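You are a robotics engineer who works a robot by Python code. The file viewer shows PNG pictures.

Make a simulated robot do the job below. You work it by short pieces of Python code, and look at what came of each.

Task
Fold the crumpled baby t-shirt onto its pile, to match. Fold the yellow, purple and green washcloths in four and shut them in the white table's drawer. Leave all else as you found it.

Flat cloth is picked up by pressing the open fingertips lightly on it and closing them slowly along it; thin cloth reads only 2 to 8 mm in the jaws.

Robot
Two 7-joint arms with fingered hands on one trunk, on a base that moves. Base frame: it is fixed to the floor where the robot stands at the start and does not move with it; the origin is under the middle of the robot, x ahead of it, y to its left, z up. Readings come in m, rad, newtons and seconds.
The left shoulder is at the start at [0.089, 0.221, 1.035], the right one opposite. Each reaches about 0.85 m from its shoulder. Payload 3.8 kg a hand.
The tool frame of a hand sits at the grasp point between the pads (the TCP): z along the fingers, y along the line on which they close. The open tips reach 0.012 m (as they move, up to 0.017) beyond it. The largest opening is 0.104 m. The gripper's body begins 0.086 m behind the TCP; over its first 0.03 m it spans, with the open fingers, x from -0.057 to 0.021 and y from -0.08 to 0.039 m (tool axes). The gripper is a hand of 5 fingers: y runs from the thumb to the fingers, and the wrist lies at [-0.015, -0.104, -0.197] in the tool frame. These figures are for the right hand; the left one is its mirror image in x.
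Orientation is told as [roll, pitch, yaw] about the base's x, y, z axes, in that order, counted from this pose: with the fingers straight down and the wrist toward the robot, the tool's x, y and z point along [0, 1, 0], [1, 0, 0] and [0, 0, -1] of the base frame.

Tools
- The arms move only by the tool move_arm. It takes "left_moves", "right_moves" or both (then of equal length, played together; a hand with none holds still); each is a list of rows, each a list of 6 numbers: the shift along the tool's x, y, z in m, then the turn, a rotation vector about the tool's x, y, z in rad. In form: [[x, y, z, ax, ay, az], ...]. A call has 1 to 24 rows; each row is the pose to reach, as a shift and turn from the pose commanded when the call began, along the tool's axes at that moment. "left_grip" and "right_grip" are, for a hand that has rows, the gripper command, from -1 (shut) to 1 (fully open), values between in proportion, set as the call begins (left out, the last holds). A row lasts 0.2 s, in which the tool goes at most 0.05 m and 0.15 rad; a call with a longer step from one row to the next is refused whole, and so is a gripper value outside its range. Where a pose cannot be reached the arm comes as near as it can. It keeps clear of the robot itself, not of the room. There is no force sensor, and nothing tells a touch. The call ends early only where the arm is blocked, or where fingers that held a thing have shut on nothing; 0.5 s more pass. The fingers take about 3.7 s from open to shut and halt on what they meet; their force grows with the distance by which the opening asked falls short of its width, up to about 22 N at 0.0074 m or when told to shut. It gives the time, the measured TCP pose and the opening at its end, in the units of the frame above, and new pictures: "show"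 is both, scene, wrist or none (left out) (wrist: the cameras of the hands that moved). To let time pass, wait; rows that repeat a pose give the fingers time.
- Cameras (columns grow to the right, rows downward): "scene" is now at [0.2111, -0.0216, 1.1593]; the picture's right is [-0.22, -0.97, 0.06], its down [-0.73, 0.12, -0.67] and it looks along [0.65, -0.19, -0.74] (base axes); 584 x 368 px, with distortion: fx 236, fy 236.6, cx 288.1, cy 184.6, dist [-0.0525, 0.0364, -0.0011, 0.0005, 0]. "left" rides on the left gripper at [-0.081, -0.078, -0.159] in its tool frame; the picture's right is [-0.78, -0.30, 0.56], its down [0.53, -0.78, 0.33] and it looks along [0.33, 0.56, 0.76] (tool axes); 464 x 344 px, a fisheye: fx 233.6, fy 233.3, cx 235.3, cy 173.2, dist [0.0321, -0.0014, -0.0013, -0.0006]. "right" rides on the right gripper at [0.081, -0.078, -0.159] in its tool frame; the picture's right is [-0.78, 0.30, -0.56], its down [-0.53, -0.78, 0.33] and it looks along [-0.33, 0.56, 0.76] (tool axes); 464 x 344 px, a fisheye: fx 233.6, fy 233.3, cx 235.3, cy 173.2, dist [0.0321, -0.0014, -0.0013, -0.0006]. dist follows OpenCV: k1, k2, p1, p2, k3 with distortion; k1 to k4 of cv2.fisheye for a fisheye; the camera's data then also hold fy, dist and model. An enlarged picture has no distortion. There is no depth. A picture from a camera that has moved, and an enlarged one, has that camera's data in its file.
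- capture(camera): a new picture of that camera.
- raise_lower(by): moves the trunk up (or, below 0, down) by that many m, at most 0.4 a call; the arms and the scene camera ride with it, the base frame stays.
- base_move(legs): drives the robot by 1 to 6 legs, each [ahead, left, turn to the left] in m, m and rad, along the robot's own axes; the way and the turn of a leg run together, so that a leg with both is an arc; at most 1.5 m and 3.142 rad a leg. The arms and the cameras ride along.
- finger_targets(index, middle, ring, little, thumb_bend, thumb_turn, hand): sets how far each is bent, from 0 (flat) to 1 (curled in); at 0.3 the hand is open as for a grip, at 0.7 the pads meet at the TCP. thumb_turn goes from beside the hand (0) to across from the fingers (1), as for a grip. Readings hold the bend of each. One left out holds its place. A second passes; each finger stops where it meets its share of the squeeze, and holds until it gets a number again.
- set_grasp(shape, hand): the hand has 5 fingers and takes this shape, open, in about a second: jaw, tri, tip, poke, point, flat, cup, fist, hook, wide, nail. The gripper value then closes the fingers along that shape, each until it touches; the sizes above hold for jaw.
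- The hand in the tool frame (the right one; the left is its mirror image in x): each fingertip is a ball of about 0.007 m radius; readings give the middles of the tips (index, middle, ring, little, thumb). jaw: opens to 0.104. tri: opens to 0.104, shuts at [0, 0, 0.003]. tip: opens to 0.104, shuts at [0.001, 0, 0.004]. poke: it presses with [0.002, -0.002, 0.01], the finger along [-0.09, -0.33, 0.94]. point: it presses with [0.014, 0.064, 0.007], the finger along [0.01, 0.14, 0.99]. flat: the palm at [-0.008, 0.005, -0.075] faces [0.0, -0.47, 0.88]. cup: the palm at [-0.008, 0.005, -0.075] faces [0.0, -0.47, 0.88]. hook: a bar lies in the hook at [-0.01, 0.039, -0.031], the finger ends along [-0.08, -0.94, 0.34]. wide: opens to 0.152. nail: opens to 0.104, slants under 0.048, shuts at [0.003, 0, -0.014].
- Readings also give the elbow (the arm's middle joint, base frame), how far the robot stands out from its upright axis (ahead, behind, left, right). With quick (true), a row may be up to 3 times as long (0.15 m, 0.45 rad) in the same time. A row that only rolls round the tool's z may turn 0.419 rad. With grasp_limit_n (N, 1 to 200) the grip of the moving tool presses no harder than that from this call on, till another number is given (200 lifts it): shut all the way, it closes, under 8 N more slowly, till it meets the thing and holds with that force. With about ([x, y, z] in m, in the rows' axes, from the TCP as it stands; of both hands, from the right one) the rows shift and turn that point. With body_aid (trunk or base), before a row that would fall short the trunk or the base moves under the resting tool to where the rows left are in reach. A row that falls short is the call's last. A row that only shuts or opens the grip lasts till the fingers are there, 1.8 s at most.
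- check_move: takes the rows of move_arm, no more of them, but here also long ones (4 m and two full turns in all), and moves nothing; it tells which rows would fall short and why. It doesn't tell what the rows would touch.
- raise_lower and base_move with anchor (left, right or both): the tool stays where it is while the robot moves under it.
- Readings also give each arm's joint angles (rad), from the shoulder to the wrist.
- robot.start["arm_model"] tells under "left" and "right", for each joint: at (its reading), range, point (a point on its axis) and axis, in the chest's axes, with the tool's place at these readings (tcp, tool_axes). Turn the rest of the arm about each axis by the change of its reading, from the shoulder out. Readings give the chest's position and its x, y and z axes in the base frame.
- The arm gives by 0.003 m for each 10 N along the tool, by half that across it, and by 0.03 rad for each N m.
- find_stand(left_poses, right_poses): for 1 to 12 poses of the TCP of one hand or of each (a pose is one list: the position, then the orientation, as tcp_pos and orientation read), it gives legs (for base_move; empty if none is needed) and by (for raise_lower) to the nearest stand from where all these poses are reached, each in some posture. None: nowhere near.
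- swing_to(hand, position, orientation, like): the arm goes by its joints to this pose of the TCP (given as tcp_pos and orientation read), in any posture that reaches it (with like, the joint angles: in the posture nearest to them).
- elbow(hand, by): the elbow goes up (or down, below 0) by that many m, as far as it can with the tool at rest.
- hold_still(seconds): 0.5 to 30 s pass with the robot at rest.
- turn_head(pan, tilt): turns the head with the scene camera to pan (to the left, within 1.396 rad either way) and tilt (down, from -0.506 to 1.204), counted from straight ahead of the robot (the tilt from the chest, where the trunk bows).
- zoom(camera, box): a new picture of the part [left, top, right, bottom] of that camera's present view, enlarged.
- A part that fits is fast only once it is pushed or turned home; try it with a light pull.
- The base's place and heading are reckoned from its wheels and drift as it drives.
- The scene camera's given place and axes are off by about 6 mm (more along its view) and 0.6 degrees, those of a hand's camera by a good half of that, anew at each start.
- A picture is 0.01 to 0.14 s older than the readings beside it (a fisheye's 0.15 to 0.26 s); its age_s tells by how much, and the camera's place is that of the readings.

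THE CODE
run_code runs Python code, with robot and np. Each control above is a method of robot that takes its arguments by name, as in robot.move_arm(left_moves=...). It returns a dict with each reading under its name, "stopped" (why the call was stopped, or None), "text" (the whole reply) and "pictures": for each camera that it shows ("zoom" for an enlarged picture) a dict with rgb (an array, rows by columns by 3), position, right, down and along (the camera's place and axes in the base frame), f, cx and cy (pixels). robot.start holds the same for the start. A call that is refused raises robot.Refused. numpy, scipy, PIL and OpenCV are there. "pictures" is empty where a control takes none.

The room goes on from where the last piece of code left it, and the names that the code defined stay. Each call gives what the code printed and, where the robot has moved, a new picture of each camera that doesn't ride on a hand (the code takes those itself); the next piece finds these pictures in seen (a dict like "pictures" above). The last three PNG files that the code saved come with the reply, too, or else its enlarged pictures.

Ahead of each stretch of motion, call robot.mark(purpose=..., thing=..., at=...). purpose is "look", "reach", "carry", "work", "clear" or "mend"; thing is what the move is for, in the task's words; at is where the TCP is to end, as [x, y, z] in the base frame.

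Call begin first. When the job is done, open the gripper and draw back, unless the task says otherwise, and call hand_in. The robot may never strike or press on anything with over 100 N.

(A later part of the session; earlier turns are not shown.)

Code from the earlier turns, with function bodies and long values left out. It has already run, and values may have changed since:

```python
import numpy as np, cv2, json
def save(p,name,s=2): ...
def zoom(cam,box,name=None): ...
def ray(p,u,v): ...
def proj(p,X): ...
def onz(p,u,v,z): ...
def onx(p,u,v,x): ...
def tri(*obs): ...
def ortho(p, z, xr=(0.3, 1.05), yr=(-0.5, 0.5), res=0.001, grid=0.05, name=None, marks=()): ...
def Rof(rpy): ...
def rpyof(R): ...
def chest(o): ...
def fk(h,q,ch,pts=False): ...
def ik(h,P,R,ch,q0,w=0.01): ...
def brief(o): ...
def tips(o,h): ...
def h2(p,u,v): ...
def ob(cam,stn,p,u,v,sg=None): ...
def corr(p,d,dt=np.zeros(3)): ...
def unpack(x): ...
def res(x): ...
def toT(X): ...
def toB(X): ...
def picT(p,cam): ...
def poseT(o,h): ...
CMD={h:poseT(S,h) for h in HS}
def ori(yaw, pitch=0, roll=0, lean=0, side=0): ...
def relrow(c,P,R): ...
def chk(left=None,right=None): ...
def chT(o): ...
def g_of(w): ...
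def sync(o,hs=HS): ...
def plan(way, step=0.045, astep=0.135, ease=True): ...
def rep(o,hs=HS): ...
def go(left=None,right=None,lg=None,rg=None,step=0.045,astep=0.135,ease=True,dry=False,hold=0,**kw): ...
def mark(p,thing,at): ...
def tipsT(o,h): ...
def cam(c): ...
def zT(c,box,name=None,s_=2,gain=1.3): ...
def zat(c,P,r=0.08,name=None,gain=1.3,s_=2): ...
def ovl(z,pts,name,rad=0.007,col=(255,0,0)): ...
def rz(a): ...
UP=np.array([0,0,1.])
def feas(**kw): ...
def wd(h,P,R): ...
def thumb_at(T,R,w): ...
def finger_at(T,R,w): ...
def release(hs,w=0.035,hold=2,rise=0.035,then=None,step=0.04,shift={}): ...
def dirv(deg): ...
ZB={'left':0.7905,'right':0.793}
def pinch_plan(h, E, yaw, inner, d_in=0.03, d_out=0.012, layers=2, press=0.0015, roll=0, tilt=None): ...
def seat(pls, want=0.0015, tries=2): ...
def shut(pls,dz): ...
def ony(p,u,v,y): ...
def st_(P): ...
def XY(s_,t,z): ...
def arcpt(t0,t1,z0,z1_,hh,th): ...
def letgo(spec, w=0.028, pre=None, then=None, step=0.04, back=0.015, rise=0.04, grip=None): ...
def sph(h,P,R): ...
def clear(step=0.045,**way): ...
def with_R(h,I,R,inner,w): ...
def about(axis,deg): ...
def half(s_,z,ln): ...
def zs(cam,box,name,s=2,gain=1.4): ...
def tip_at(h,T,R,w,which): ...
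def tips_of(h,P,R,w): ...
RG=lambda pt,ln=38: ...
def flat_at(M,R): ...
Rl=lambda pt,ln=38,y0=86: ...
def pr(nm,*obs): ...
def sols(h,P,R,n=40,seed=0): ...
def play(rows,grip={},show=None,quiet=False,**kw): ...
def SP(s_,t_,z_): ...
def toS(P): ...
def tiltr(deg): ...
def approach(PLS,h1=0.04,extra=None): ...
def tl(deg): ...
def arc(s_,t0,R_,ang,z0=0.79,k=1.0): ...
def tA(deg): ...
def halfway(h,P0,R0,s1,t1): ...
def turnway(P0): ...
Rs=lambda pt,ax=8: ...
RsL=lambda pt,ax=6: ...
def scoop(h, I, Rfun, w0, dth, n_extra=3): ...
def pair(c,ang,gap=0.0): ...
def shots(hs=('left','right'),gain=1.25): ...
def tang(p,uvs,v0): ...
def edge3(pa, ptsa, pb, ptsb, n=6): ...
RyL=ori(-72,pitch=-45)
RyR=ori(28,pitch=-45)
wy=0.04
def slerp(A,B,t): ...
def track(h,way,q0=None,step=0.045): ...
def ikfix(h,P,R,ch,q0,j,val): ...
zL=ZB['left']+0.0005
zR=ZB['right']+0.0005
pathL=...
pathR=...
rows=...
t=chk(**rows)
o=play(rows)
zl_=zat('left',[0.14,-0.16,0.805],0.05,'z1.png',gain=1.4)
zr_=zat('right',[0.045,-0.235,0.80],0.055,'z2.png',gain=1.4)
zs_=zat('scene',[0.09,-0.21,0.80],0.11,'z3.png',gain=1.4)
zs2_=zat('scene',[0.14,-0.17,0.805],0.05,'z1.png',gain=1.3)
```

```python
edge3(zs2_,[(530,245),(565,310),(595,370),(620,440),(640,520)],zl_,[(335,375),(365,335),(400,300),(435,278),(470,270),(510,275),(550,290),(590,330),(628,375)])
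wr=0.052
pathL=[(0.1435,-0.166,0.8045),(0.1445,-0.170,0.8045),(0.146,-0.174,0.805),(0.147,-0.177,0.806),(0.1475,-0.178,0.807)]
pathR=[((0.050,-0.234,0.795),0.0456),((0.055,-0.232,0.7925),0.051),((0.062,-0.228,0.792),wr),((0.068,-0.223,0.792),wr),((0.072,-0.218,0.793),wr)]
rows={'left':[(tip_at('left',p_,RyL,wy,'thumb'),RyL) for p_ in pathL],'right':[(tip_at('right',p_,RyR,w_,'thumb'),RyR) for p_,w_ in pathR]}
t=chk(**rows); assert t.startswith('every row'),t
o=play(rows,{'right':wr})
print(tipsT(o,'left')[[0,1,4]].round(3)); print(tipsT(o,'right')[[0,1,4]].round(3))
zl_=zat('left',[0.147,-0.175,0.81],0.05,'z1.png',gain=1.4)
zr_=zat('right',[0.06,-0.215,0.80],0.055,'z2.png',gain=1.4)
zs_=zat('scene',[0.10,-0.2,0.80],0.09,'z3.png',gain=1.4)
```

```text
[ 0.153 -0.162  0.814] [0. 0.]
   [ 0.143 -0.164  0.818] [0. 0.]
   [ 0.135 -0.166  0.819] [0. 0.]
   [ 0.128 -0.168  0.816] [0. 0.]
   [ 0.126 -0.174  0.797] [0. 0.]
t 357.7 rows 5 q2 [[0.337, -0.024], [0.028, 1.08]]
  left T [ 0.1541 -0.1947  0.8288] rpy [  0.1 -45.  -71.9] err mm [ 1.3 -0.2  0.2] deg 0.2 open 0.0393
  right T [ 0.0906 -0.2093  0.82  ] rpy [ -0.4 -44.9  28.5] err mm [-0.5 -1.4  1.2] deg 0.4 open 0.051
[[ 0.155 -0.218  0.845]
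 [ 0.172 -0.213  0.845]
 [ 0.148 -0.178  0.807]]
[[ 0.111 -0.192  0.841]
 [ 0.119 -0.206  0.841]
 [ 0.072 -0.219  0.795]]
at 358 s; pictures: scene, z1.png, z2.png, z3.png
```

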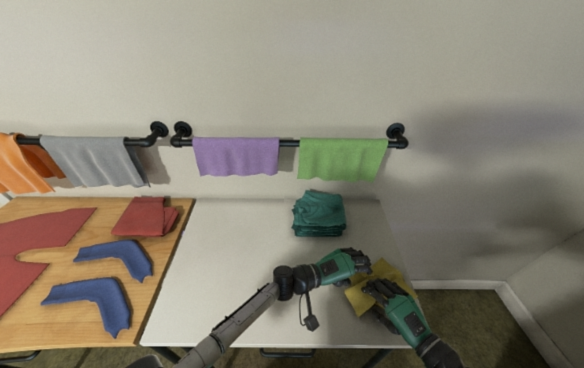

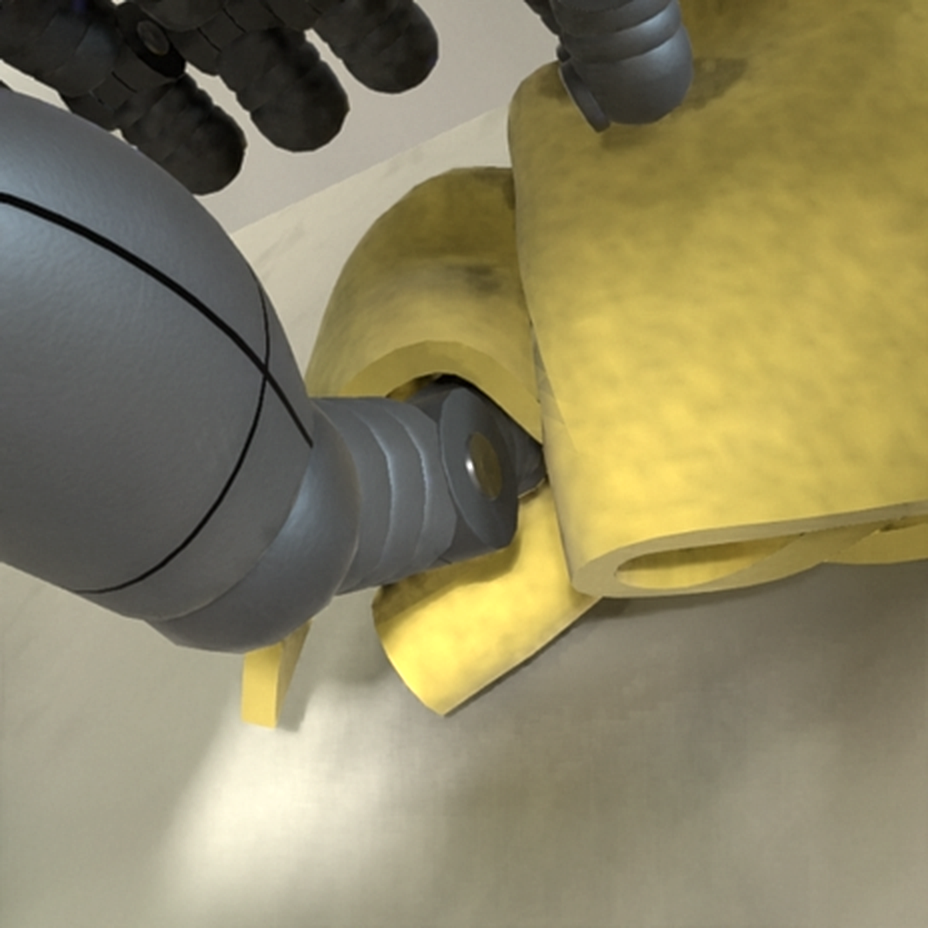

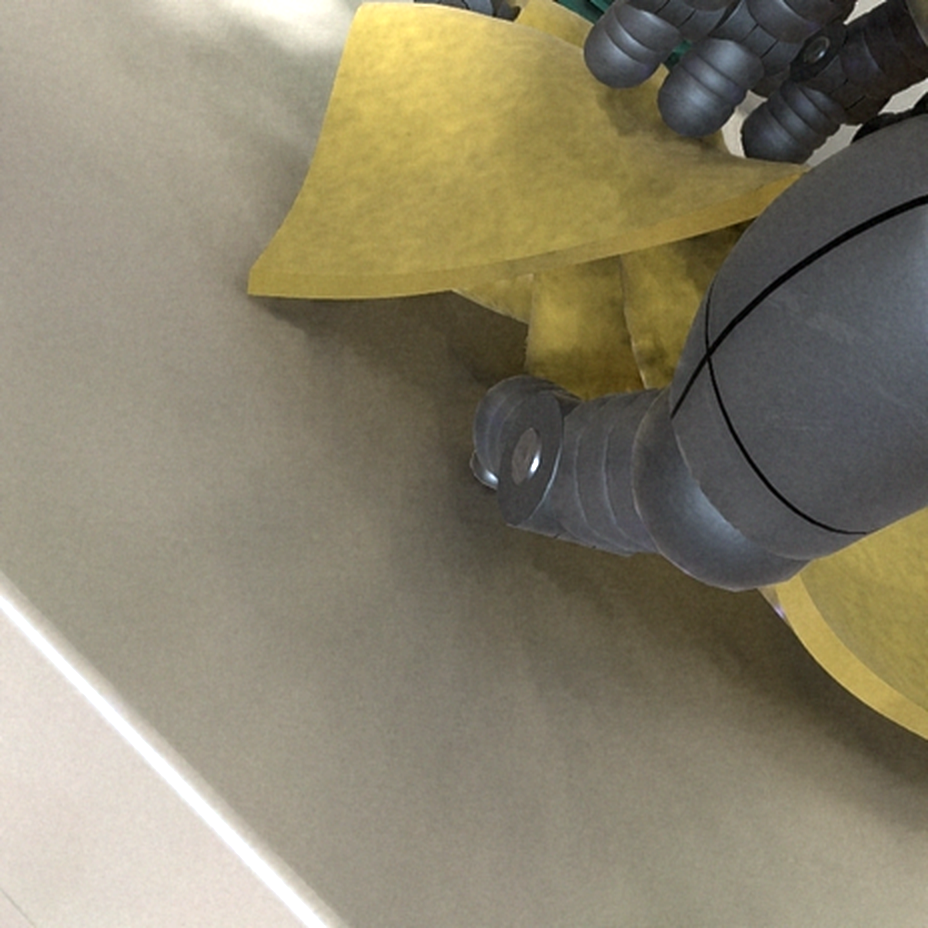

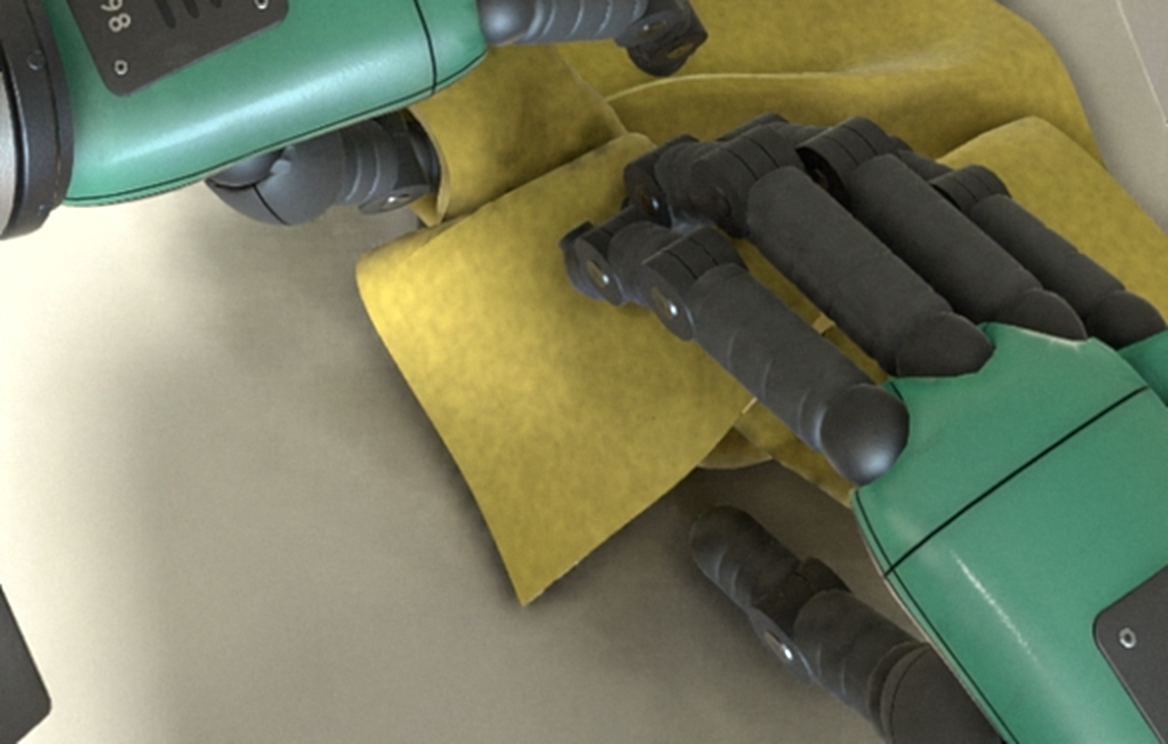

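```python
pr('near corner',(zs_,525,605),(zr_,249,294))
edge3(zs_,[(570,572),(615,537),(660,500),(700,462),(735,425),(790,360),(822,322)],zr_,[(249,280),(330,278),(420,272),(500,262),(580,245),(680,213),(805,165)])
print('under layer R',[onz(zr_,u,v,0.784).round(3) for u,v in ((455,292),(525,320),(527,375))])
print('left edge of near flap'); edge3(zs_,[(500,545),(465,470),(420,395),(375,320),(358,275)],zr_,[(249,270),(275,232),(305,185),(325,110),(345,40),(360,5)])
print(tipsT(o,'right').round(3))
for r_ in (-20,20): print(r_, (tips_of('right',np.zeros(3),ori(28,pitch=-45,roll=r_),0.05)).round(3))
```

```text
near corner [ 0.06  -0.179  0.787] [0.7 0.7]
   [ 0.063 -0.188  0.797] [0. 0.]
   [ 0.067 -0.196  0.804] [0. 0.]
   [ 0.072 -0.205  0.812] [0. 0.]
   [ 0.076 -0.212  0.821] [0.1 0.1]
   [ 0.08  -0.218  0.83 ] [0.1 0.1]
   [ 0.087 -0.227  0.844] [0. 0.]
   [ 0.093 -0.232  0.847] [2.9 2.9]
under layer R [array([ 0.111, -0.196,  0.784]), array([ 0.122, -0.209,  0.784]), array([ 0.105, -0.216,  0.784])]
left edge of near flap
   [ 0.067 -0.174  0.799] [0. 0.]
   [ 0.073 -0.163  0.824] [0. 0.]
   [ 0.089 -0.157  0.82 ] [0.2 0.2]
   [ 0.106 -0.151  0.816] [0.4 0.4]
   [ 0.116 -0.149  0.813] [1.5 1.5]
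[[ 0.111 -0.192  0.841]
 [ 0.119 -0.206  0.841]
 [ 0.125 -0.222  0.844]
 [ 0.125 -0.24   0.854]
 [ 0.072 -0.219  0.795]]
-20 [[ 0.022  0.016  0.019]
 [ 0.026  0.     0.023]
 [-0.018 -0.011 -0.025]]
20 [[ 0.018  0.018  0.022]
 [ 0.029  0.005  0.018]
 [-0.019 -0.009 -0.025]]
at 358 s; pictures: none, as the robot has not moved
```

```python
mark('reach','yellow washcloth',[0.15,-0.183,0.815])
T0=np.array([0.1475,-0.178,0.807])
rl=[(tip_at('left',T0+UP*0.0005*i,RyL,max(0.003,wy-0.0056*i),'thumb'),RyL) for i in range(1,10)]
PR0=CMD['right'][0]; b=-dirv(40)
rr=[(PR0+b*d+UP*z,RyR) for d,z in ((0.008,0.002),(0.022,0.007),(0.038,0.015),(0.052,0.025),(0.062,0.034),(0.068,0.04))]
rr+=[rr[-1]]*3
o=play({'left':rl,'right':rr},{'left':0.0})
print(np.array(o['left_fingertips']))
zl_=zat('left',[0.147,-0.175,0.81],0.05,'z1.png',gain=1.4)
zs_=zat('scene',[0.10,-0.2,0.80],0.11,'z3.png',gain=1.4)
```

```text
t 360.1 rows 9 q2 [[0.314, -0.007], [-0.101, 1.326]]
  left T [ 0.1495 -0.1828  0.82  ] rpy [  0.1 -45.  -71.9] err mm [ 0.6 -0.7  0. ] deg 0.2 open 0.0
  right T [ 0.0389 -0.2529  0.8596] rpy [ -0.4 -44.9  28.4] err mm [-0.  -1.3  0.8] deg 0.3 open 0.0511
[[-0.0071  0.0027  0.0036]
 [ 0.0089  0.0018  0.0051]
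 [ 0.0277  0.0002  0.    ]
 [ 0.042   0.001  -0.011 ]
 [-0.0002 -0.0094  0.0037]]
at 360 s; pictures: scene, z1.png, z3.png
```

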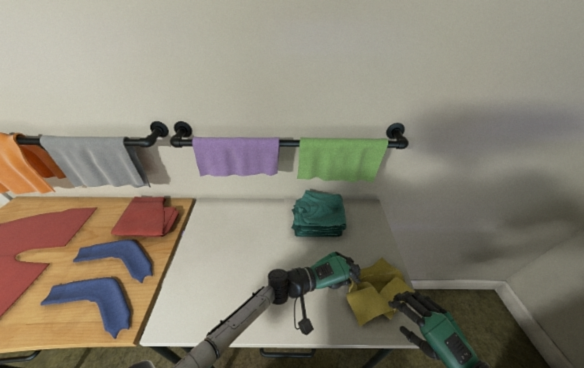

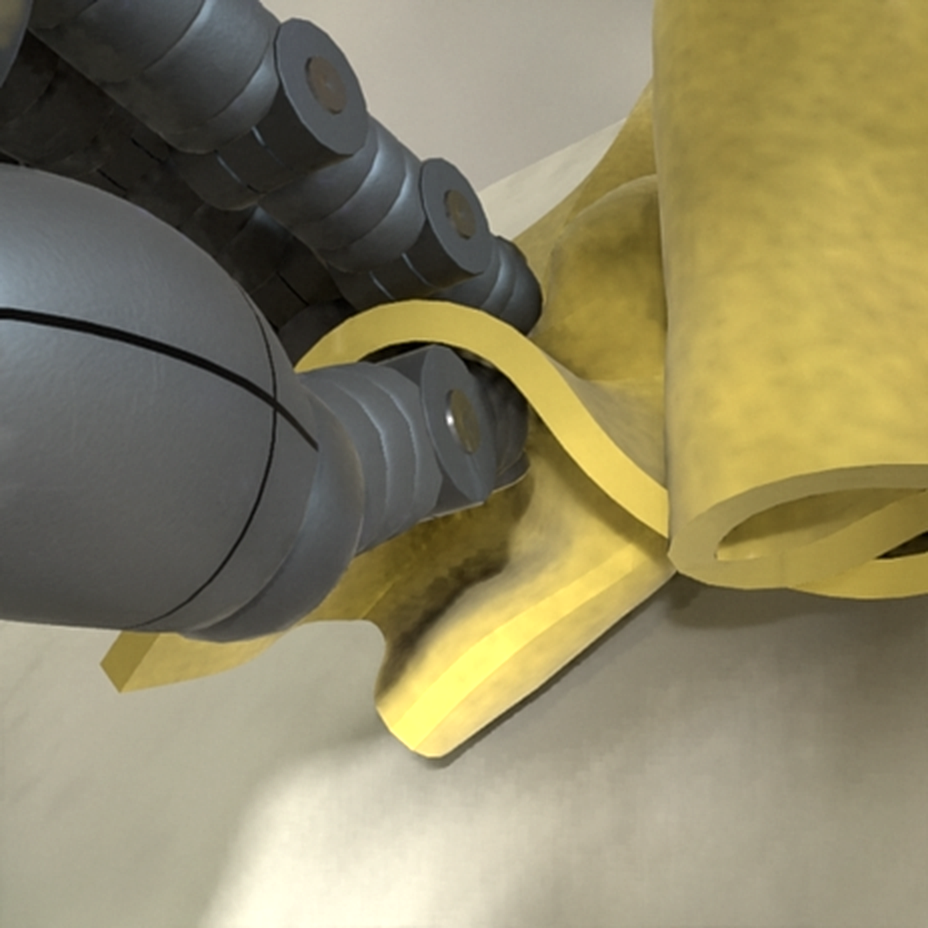

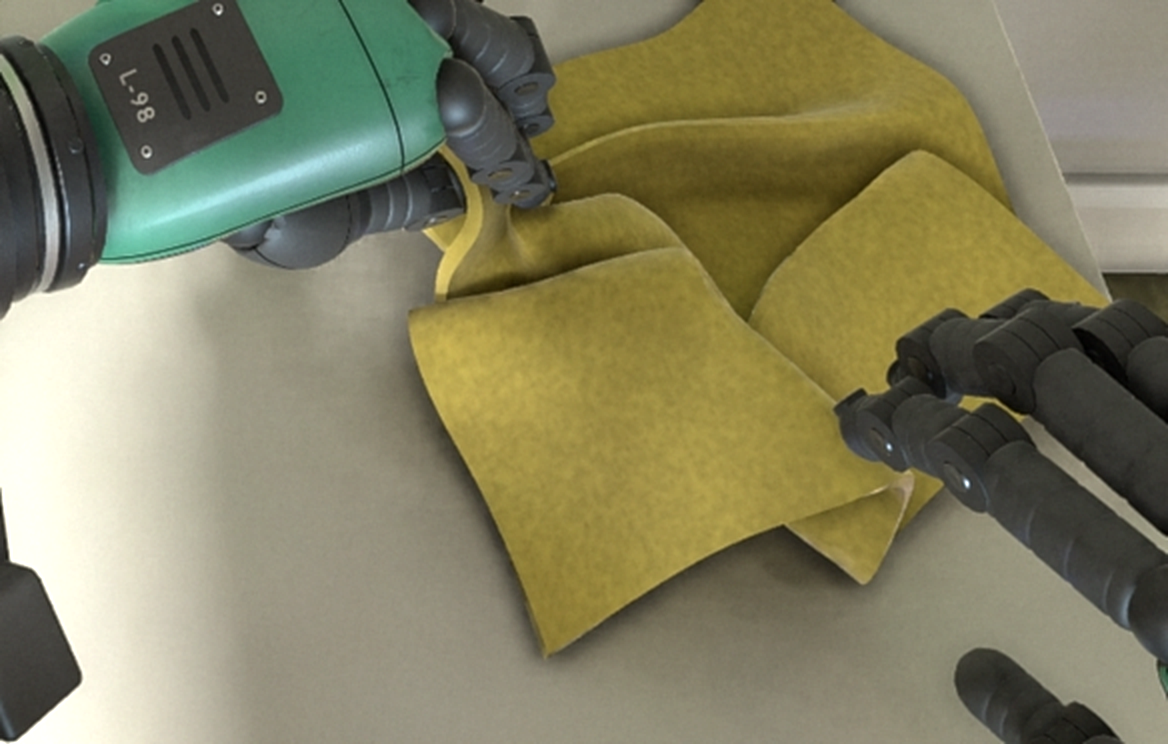

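```python
mark('carry','yellow washcloth',[0.21,0.03,1.07])
RhL=ori(-12,pitch=-22); RhR=ori(8,pitch=-8,side=58)
WL=[(np.array([0.155,-0.16,0.87]),slerp(RyL,RhL,0.12)),(np.array([0.175,-0.08,0.97]),slerp(RyL,RhL,0.55)),(np.array([0.205,0.0,1.045]),slerp(RyL,RhL,0.9)),(np.array([0.215,0.03,1.07]),RhL)]
WR=[(np.array([0.035,-0.265,0.875]),slerp(RyR,RhR,0.1)),(np.array([0.06,-0.27,0.90]),slerp(RyR,RhR,0.5)),(np.array([0.12,-0.22,0.91]),slerp(RyR,RhR,0.9)),(np.array([0.15,-0.18,0.91]),RhR)]
print([wd('left',*w_) for w_ in WL],[wd('right',*w_) for w_ in WR])
ok=feas(left=WL,right=WR); clear(left=WL,right=WR)
print(track('left',WL)[::3].round(2)); print(track('right',WR)[::3].round(2))
assert ok
o=go(left=WL,right=WR,step=0.032,hold=1)
print(o['left_joint angles'],o['right_joint angles'])
shots()
zs_=zat('scene',[0.2,0.0,0.93],0.17,'z3.png',gain=1.3)
```

```text
[0.521, 0.398, 0.349, 0.342] [0.41, 0.409, 0.433, 0.445]
hands 0.114 0 [1, 1] rail/cloths (0.142, 10, 1) table (0.038, 0, 7) rows 11
[[ 0.29  0.08 -0.8   1.13  2.03 -0.52 -1.88  0.    0.  ]
 [ 0.79  0.55 -1.52  1.76  2.61  0.39 -1.63  0.    0.  ]
 [ 1.32  0.66 -1.94  2.07  2.84  0.93 -1.32  0.01  0.1 ]
 [ 0.09 -0.12 -0.44  2.17  2.84  1.26 -2.98  0.    0.04]]
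[[-0.1   1.38 -1.13  1.88  1.21  0.91 -0.28  0.    0.  ]
 [-0.03  1.49 -1.11  1.92  1.15  0.77  0.23  0.    0.  ]
 [ 0.12  1.42 -1.08  1.85  0.93  0.56  0.84  0.    0.  ]
 [ 0.39  1.21 -1.19  1.75  0.74  0.36  1.27  0.    0.  ]]
t 364.0 rows 13 q2 [[0.272, 0.216], [0.347, 1.206]]
  left T [0.2143 0.0293 1.0708] rpy [ -0.  -21.9 -11.7] err mm [-0.7 -0.7  0.8] deg 0.3 open 0.0
  right T [ 0.1491 -0.1808  0.9105] rpy [ 58.6 -11.2  -2.2] err mm [-0.9 -0.8  0.5] deg 0.5 open 0.0511
[0.272, 0.216, -0.578, 2.176, -0.106, -1.33, 0.468] [0.347, 1.206, -1.14, 1.749, 0.679, 0.356, 1.311]
at 365 s; pictures: scene, left.png, right.png, z3.png
```

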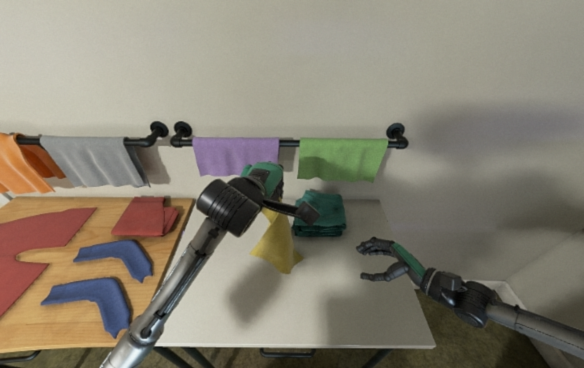

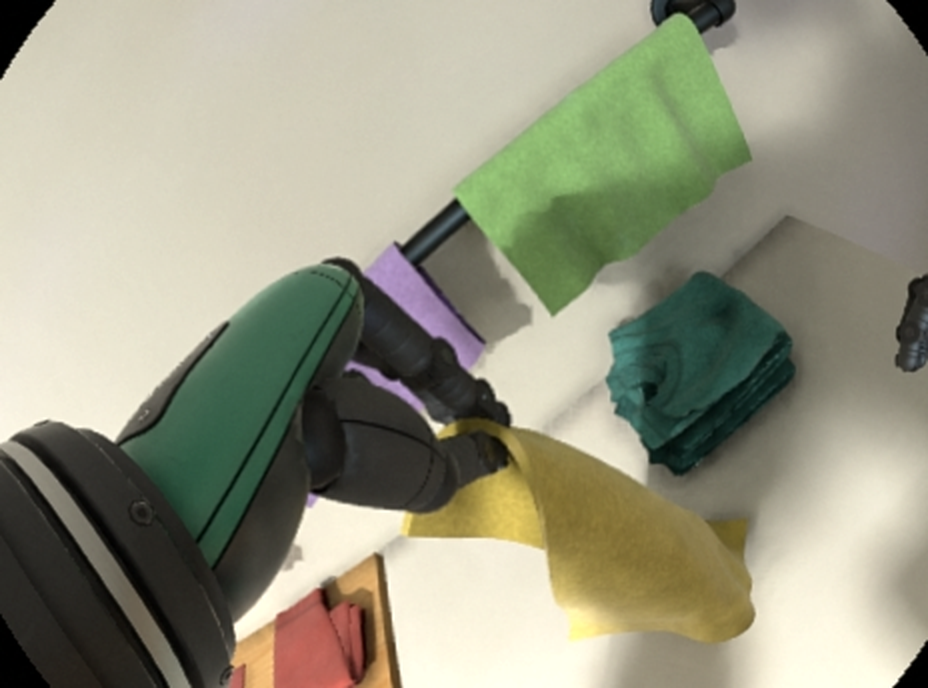

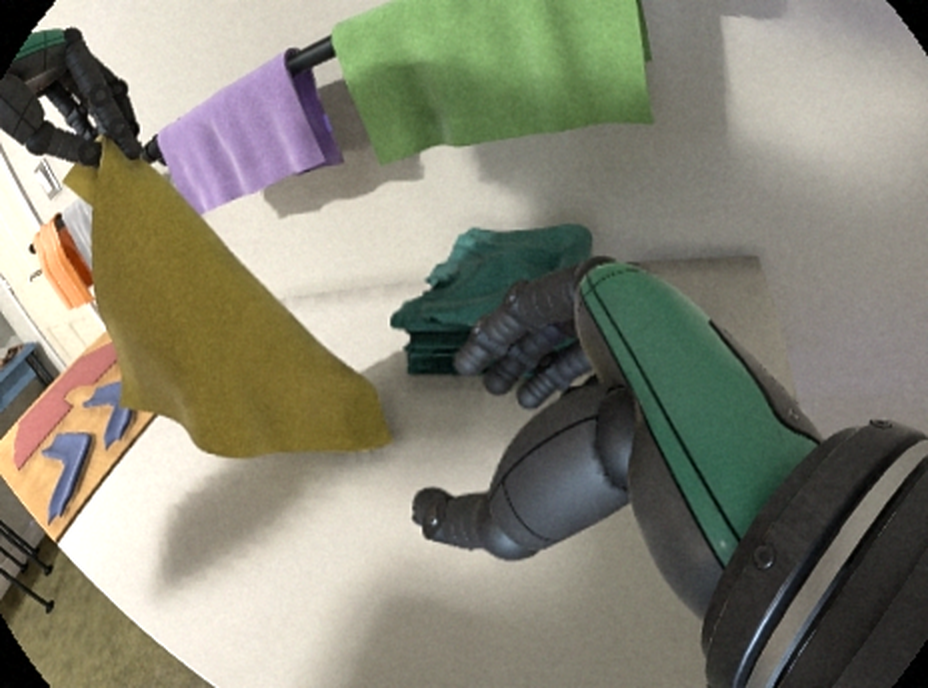

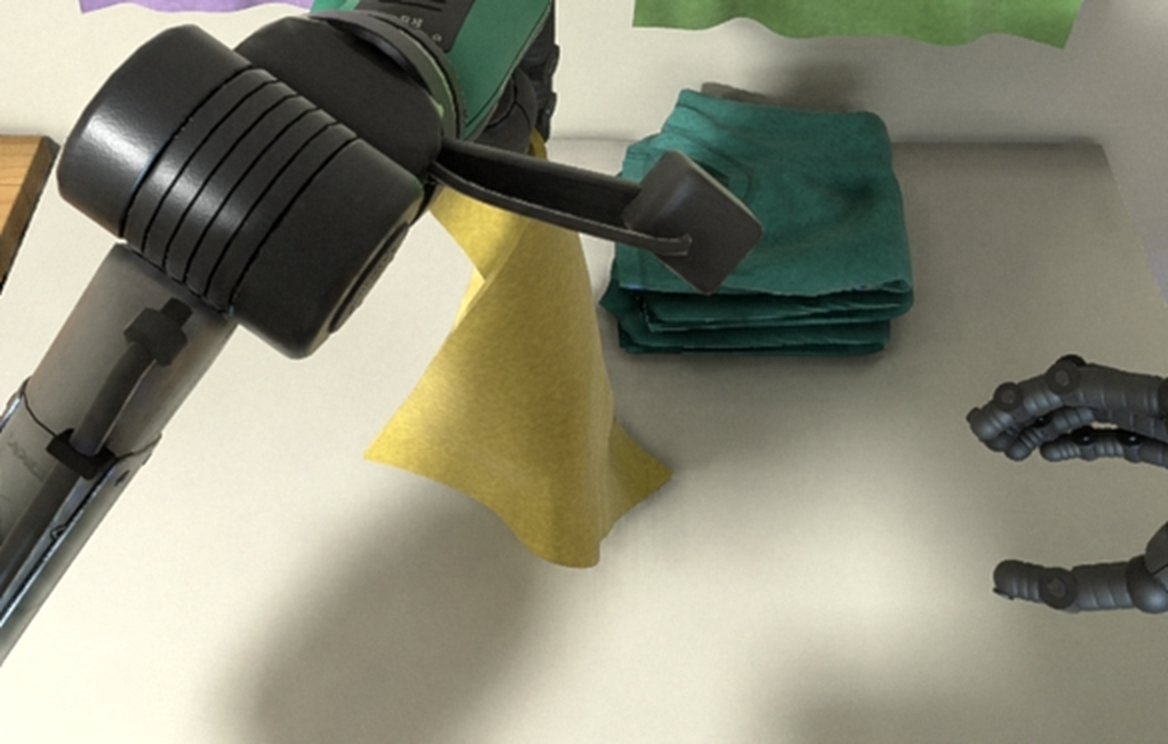

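```python
zl_=zat('left',[0.2,0.03,0.93],0.11,'z1.png',gain=1.1)
zr_=zat('right',[0.19,0.04,0.92],0.15,'z2.png',gain=1.3)
zs_=zat('scene',[0.19,0.03,0.9],0.11,'z3.png',gain=1.1)
```

```text
at 369 s; pictures: z1.png, z2.png, z3.png
```

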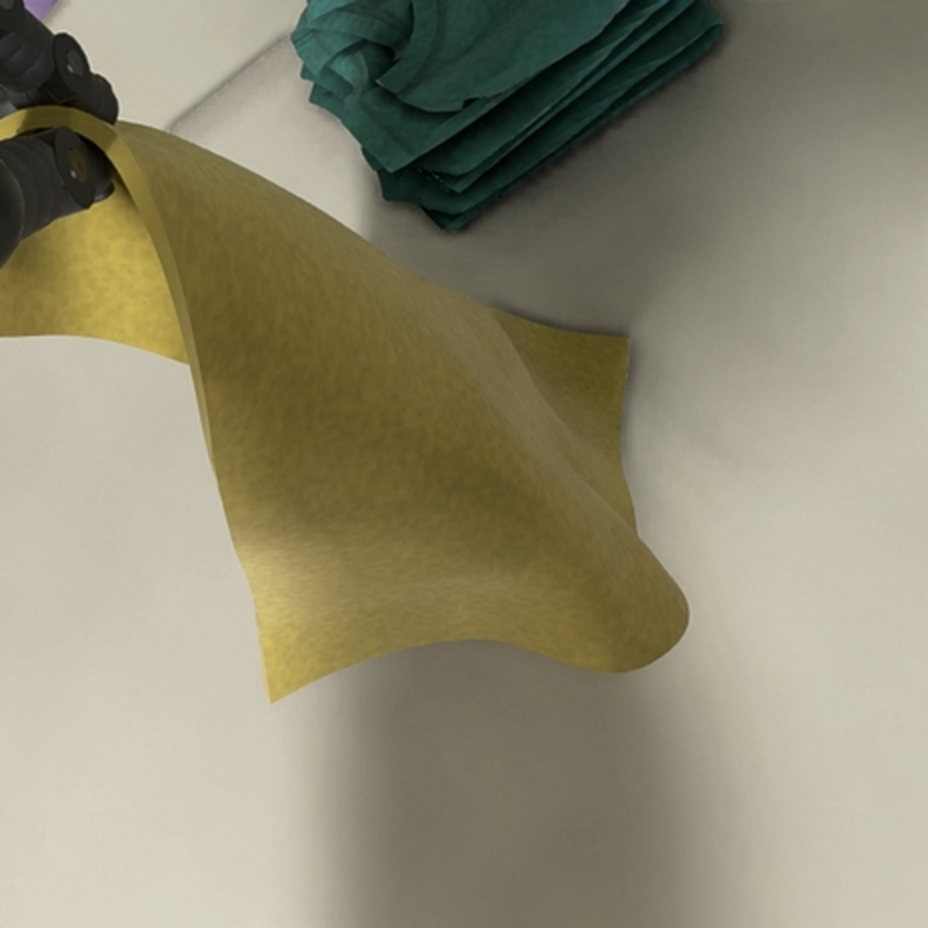

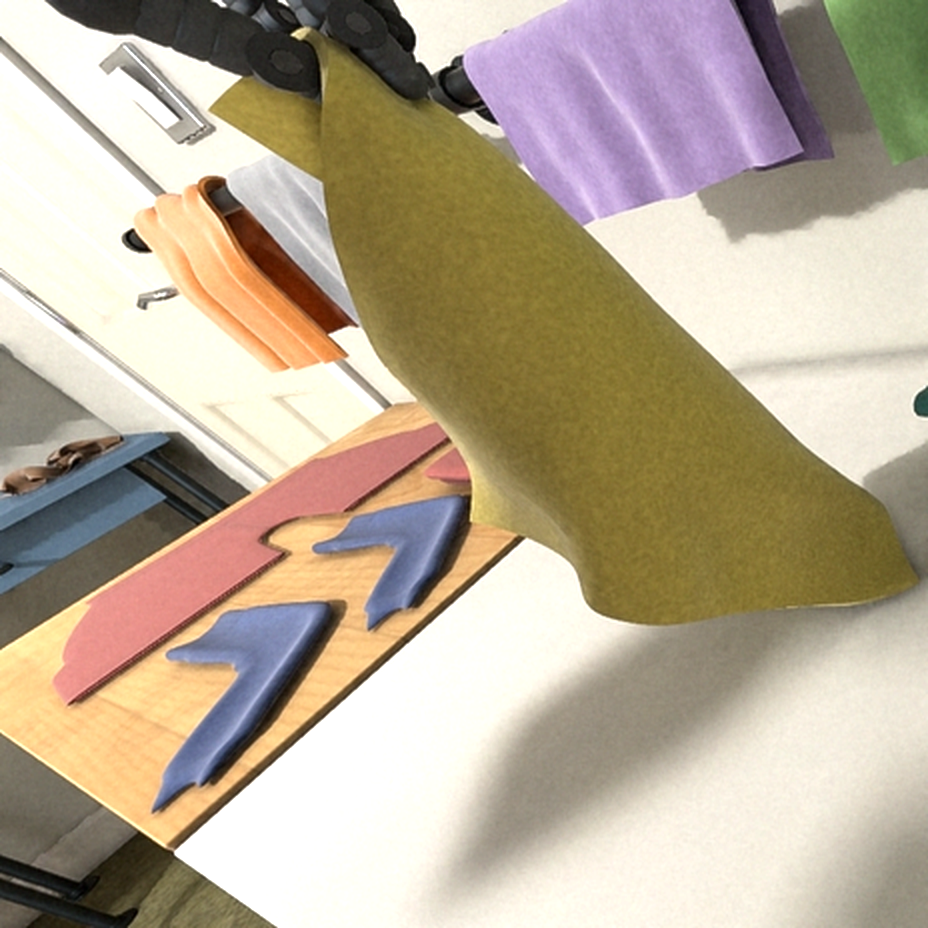

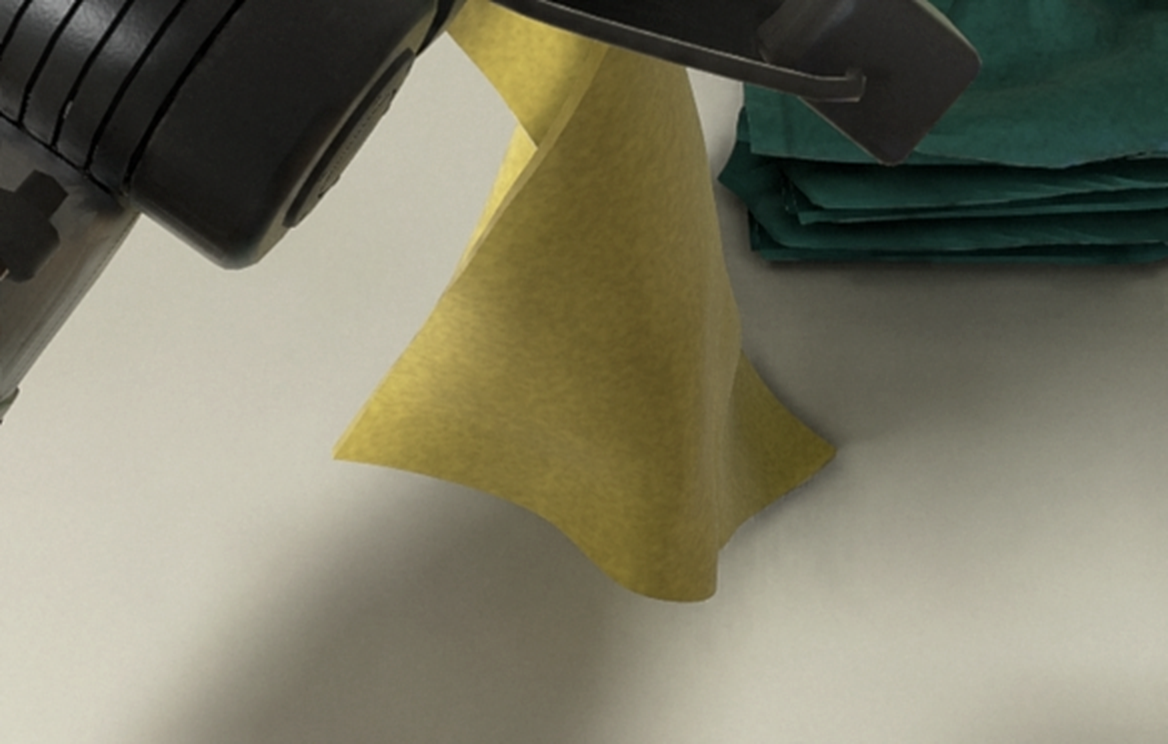

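```python
Cn=pr('Cn',(zs_,333,458),(zl_,270,702),(zr_,471,521))
print('held edge'); edge3(zs_,[(365,412),(400,360),(440,305),(490,222),(545,145)],zl_,[(270,702),(258,620),(240,565),(222,505),(205,440),(188,360),(160,250),(130,170)])
print('side edge'); edge3(zs_,[(400,466),(470,484),(540,517),(600,575),(680,601)],zl_,[(270,702),(330,672),(400,648),(470,640),(540,650),(610,672),(660,660),(688,615)])
pr('Cr',(zs_,836,452),(zl_,628,339),(zr_,918,578))
pl_=cam('left'); pr('Cl',(pl_,403/2,535/2),(zr_,209,108))
```

```text
Cn [0.151 0.097 0.918] [1.5 2.8 2. ]
held edge
   [0.168 0.092 0.914] [0. 0.]
   [0.169 0.08  0.939] [0.1 0.1]
   [0.166 0.067 0.969] [0. 0.]
   [0.172 0.053 0.998] [0. 0.]
   [0.174 0.038 1.026] [0. 0.]
side edge
   [0.155 0.082 0.909] [0. 0.]
   [0.154 0.063 0.901] [0.1 0.1]
   [0.149 0.043 0.892] [0. 0.]
   [0.14  0.027 0.876] [0.1 0.1]
   [0.132 0.004 0.877] [0. 0.]
Cr [ 0.229 -0.048  0.794] [0.7 0.5 0.7]
Cl [0.177 0.064 1.083] [0.9 0.9]
at 371 s; pictures: none, as the robot has not moved
```

```python
mark('carry','yellow washcloth',[0.23,0.14,1.085])
RhL2=ori(78,pitch=3,lean=22)
WL=[(np.array([0.228,0.09,1.082]),slerp(RhL,RhL2,0.5)),(np.array([0.23,0.14,1.085]),RhL2)]
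RhR2=rz(-35)@ori(0,pitch=-8,side=58)
WR=[(np.array([0.135,-0.12,0.915]),slerp(RhR,RhR2,0.5)),(np.array([0.12,-0.06,0.92]),RhR2)]
print([wd('left',*w_) for w_ in WL],[wd('right',*w_) for w_ in WR])
ok=feas(left=WL,right=WR); clear(left=WL,right=WR)
print(track('left',WL)[::3].round(2)); print(track('right',WR)[::3].round(2))
assert ok
o=go(left=WL,right=WR,step=0.03,astep=0.12,hold=1)
print(o['left_joint angles'],o['right_joint angles'])
zr_=zat('right',[0.2,0.1,0.92],0.17,'z2.png',gain=1.2)
zl_=zat('left',[0.21,0.12,0.93],0.14,'z1.png',gain=1.1)
zs_=zat('scene',[0.2,0.1,0.9],0.14,'z3.png',gain=1.1)
```

```text
[0.36, 0.409] [0.381, 0.363]
hands 0.177 10 [4, 5] rail/cloths (0.14, 1, 1) table (0.109, 0, 9) rows 13
[[ 0.26  0.2  -0.57  2.18 -0.15 -1.34  0.51  0.    0.  ]
 [ 0.24  0.08 -0.54  2.16 -0.41 -1.48  0.75  0.    0.  ]
 [ 0.26 -0.04 -0.5   2.09 -0.62 -1.64  0.98  0.    0.  ]
 [ 0.32 -0.16 -0.43  2.   -0.79 -1.79  1.2   0.    0.  ]
 [ 0.38 -0.25 -0.35  1.91 -0.9  -1.92  1.38  0.    0.  ]]
[[ 0.19  1.17 -0.97  1.8   0.84  0.28  1.13  0.    0.  ]
 [-0.49  0.34 -0.18  2.05  0.41 -0.26  0.9   0.    0.  ]
 [-0.67 -0.31 -0.19  2.1  -0.02 -0.26  0.79  0.    0.  ]]
t 374.1 rows 15 q2 [[0.435, -0.133], [-0.058, 0.714]]
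  left T [0.2297 0.1392 1.0861] rpy [-21.6  -1.7  77.9] err mm [-0.3 -0.8  1.1] deg 0.2 open 0.0
  right T [ 0.118  -0.0613  0.9205] rpy [ 58.   -4.2 -41.4] err mm [-2.  -1.3  0.5] deg 0.4 open 0.0511
[0.435, -0.133, -0.419, 1.906, -0.773, -2.007, 1.464] [-0.058, 0.714, -0.958, 2.103, 2.286, 0.96, -0.555]
at 375 s; pictures: scene, z2.png, z1.png, z3.png
```

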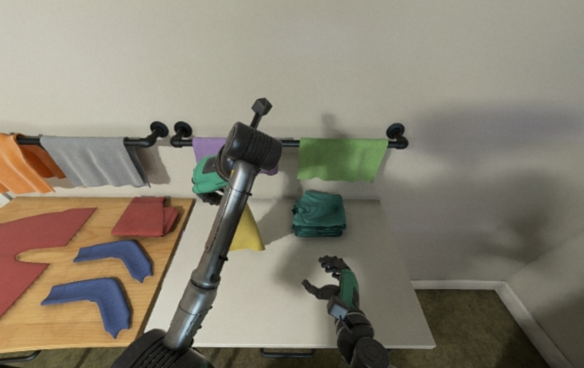

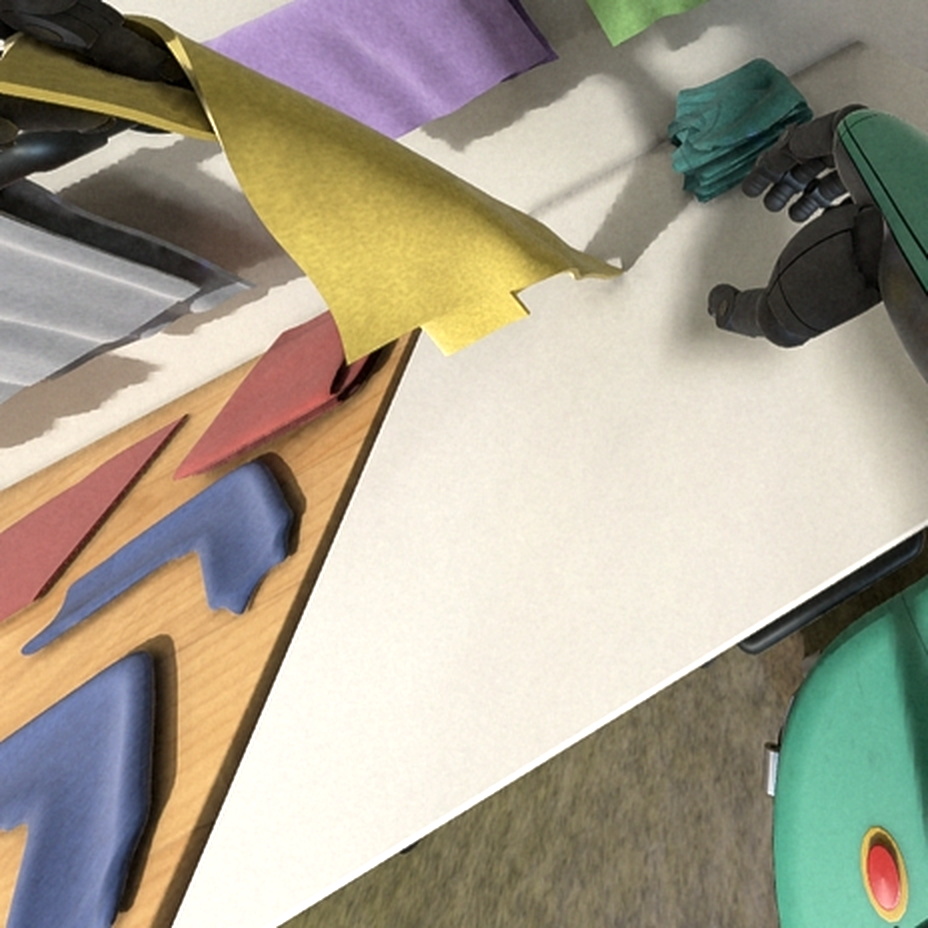

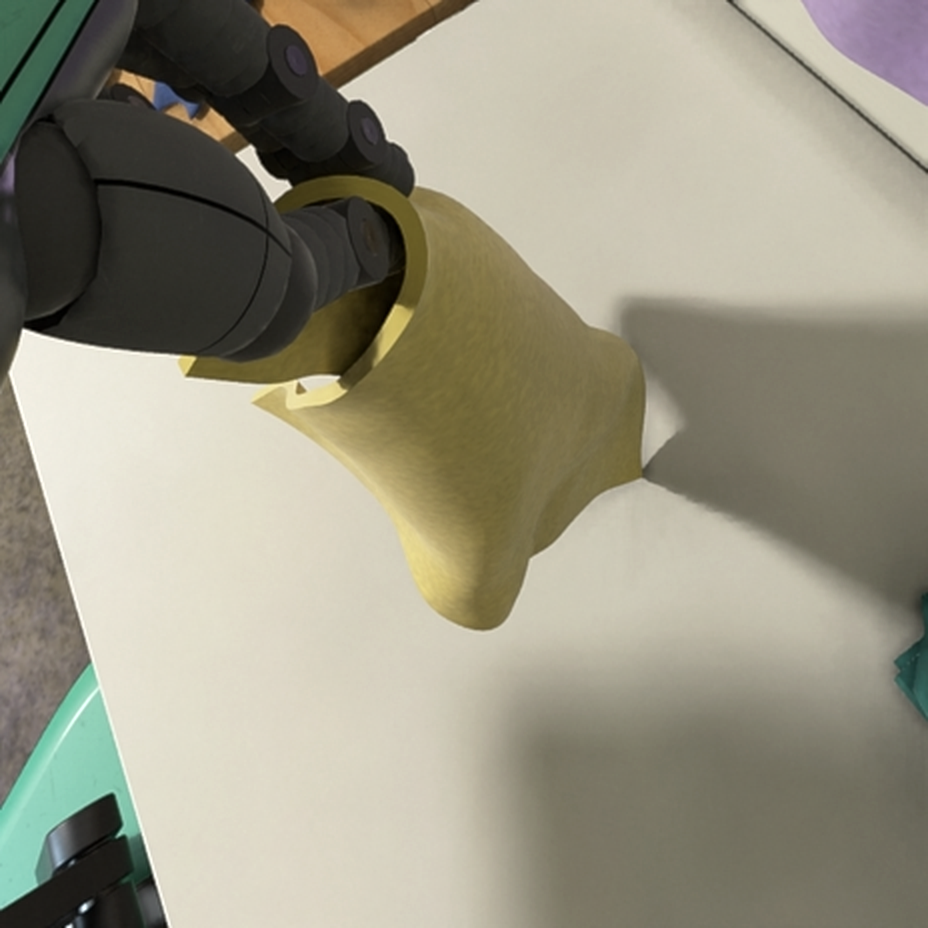

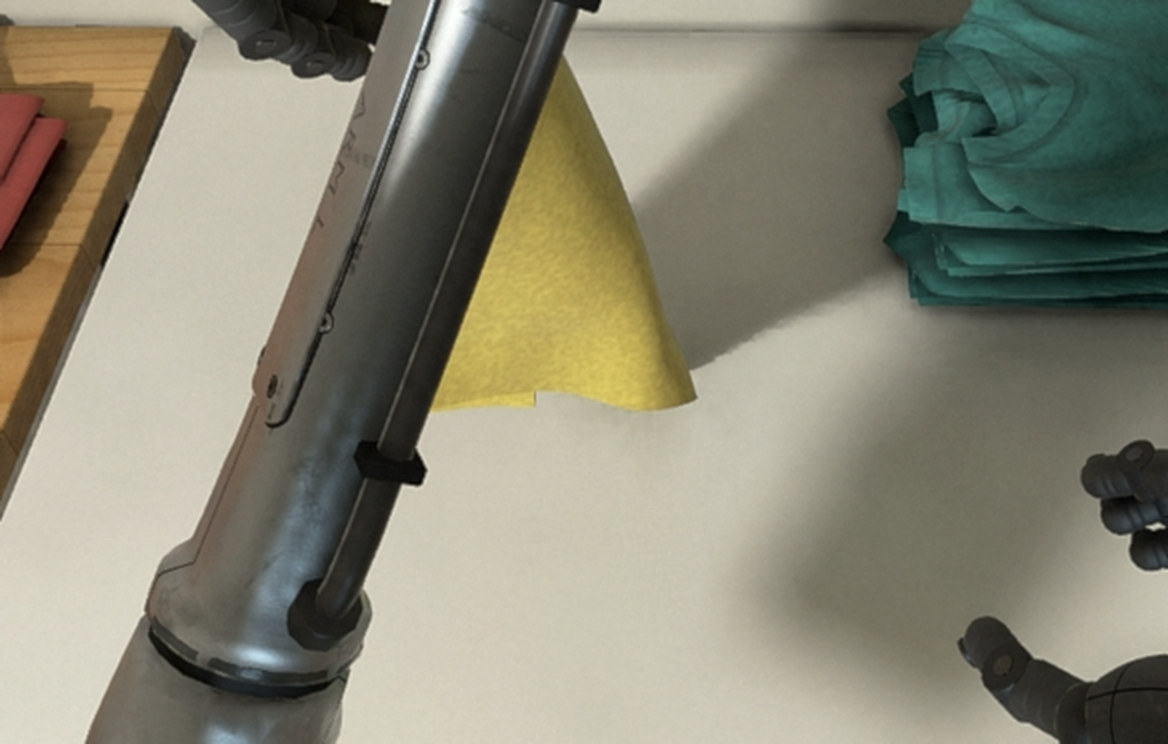

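```python
Cn=pr('Cn',(zl_,251,403),(zr_,346,364))
print('side edge'); edge3(zr_,[(385,345),(420,327),(470,305),(512,291),(565,272)],zl_,[(251,403),(285,420),(330,450),(375,495),(400,540),(415,585),(450,620),(490,630),(515,605)])
print('held edge'); edge3(zr_,[(335,322),(310,278),(275,235),(240,185),(215,135)],zl_,[(251,403),(275,388),(288,390),(292,408),(320,405),(345,390),(385,345),(410,300),(425,250)])
pr('Cr',(zl_,642,477),(zr_,620,270))
pr('Cl',(zl_,183,370),(zr_,0,85))
print(zl_['position'].round(3),zr_['position'].round(3),zs_['position'].round(3))
zl2_=zat('left',Cn,0.05,'z1.png',gain=1.1)
zr2_=zat('right',Cn,0.09,'z2.png',gain=1.0)
```

```text
Cn [0.159 0.161 0.945] [1.6 1.6]
side edge
   [0.167 0.151 0.938] [0. 0.]
   [0.174 0.138 0.932] [0. 0.]
   [0.181 0.117 0.923] [0.2 0.2]
   [0.181 0.092 0.917] [0.1 0.1]
   [0.19  0.066 0.902] [0.1 0.1]
held edge
   [0.17  0.153 0.964] [0. 0.]
   [0.18  0.144 0.988] [0. 0.]
   [0.185 0.135 1.013] [0. 0.]
   [0.19  0.123 1.037] [0. 0.]
   [0.197 0.114 1.056] [0. 0.]
Cr [0.276 0.082 0.797] [3.2 3.2]
Cl [0.183 0.123 1.093] [0.5 0.5]
[0.229 0.054 1.259] [-0.007 -0.072  1.063] [-0.156  0.002  1.443]
at 376 s; pictures: z1.png, z2.png
```

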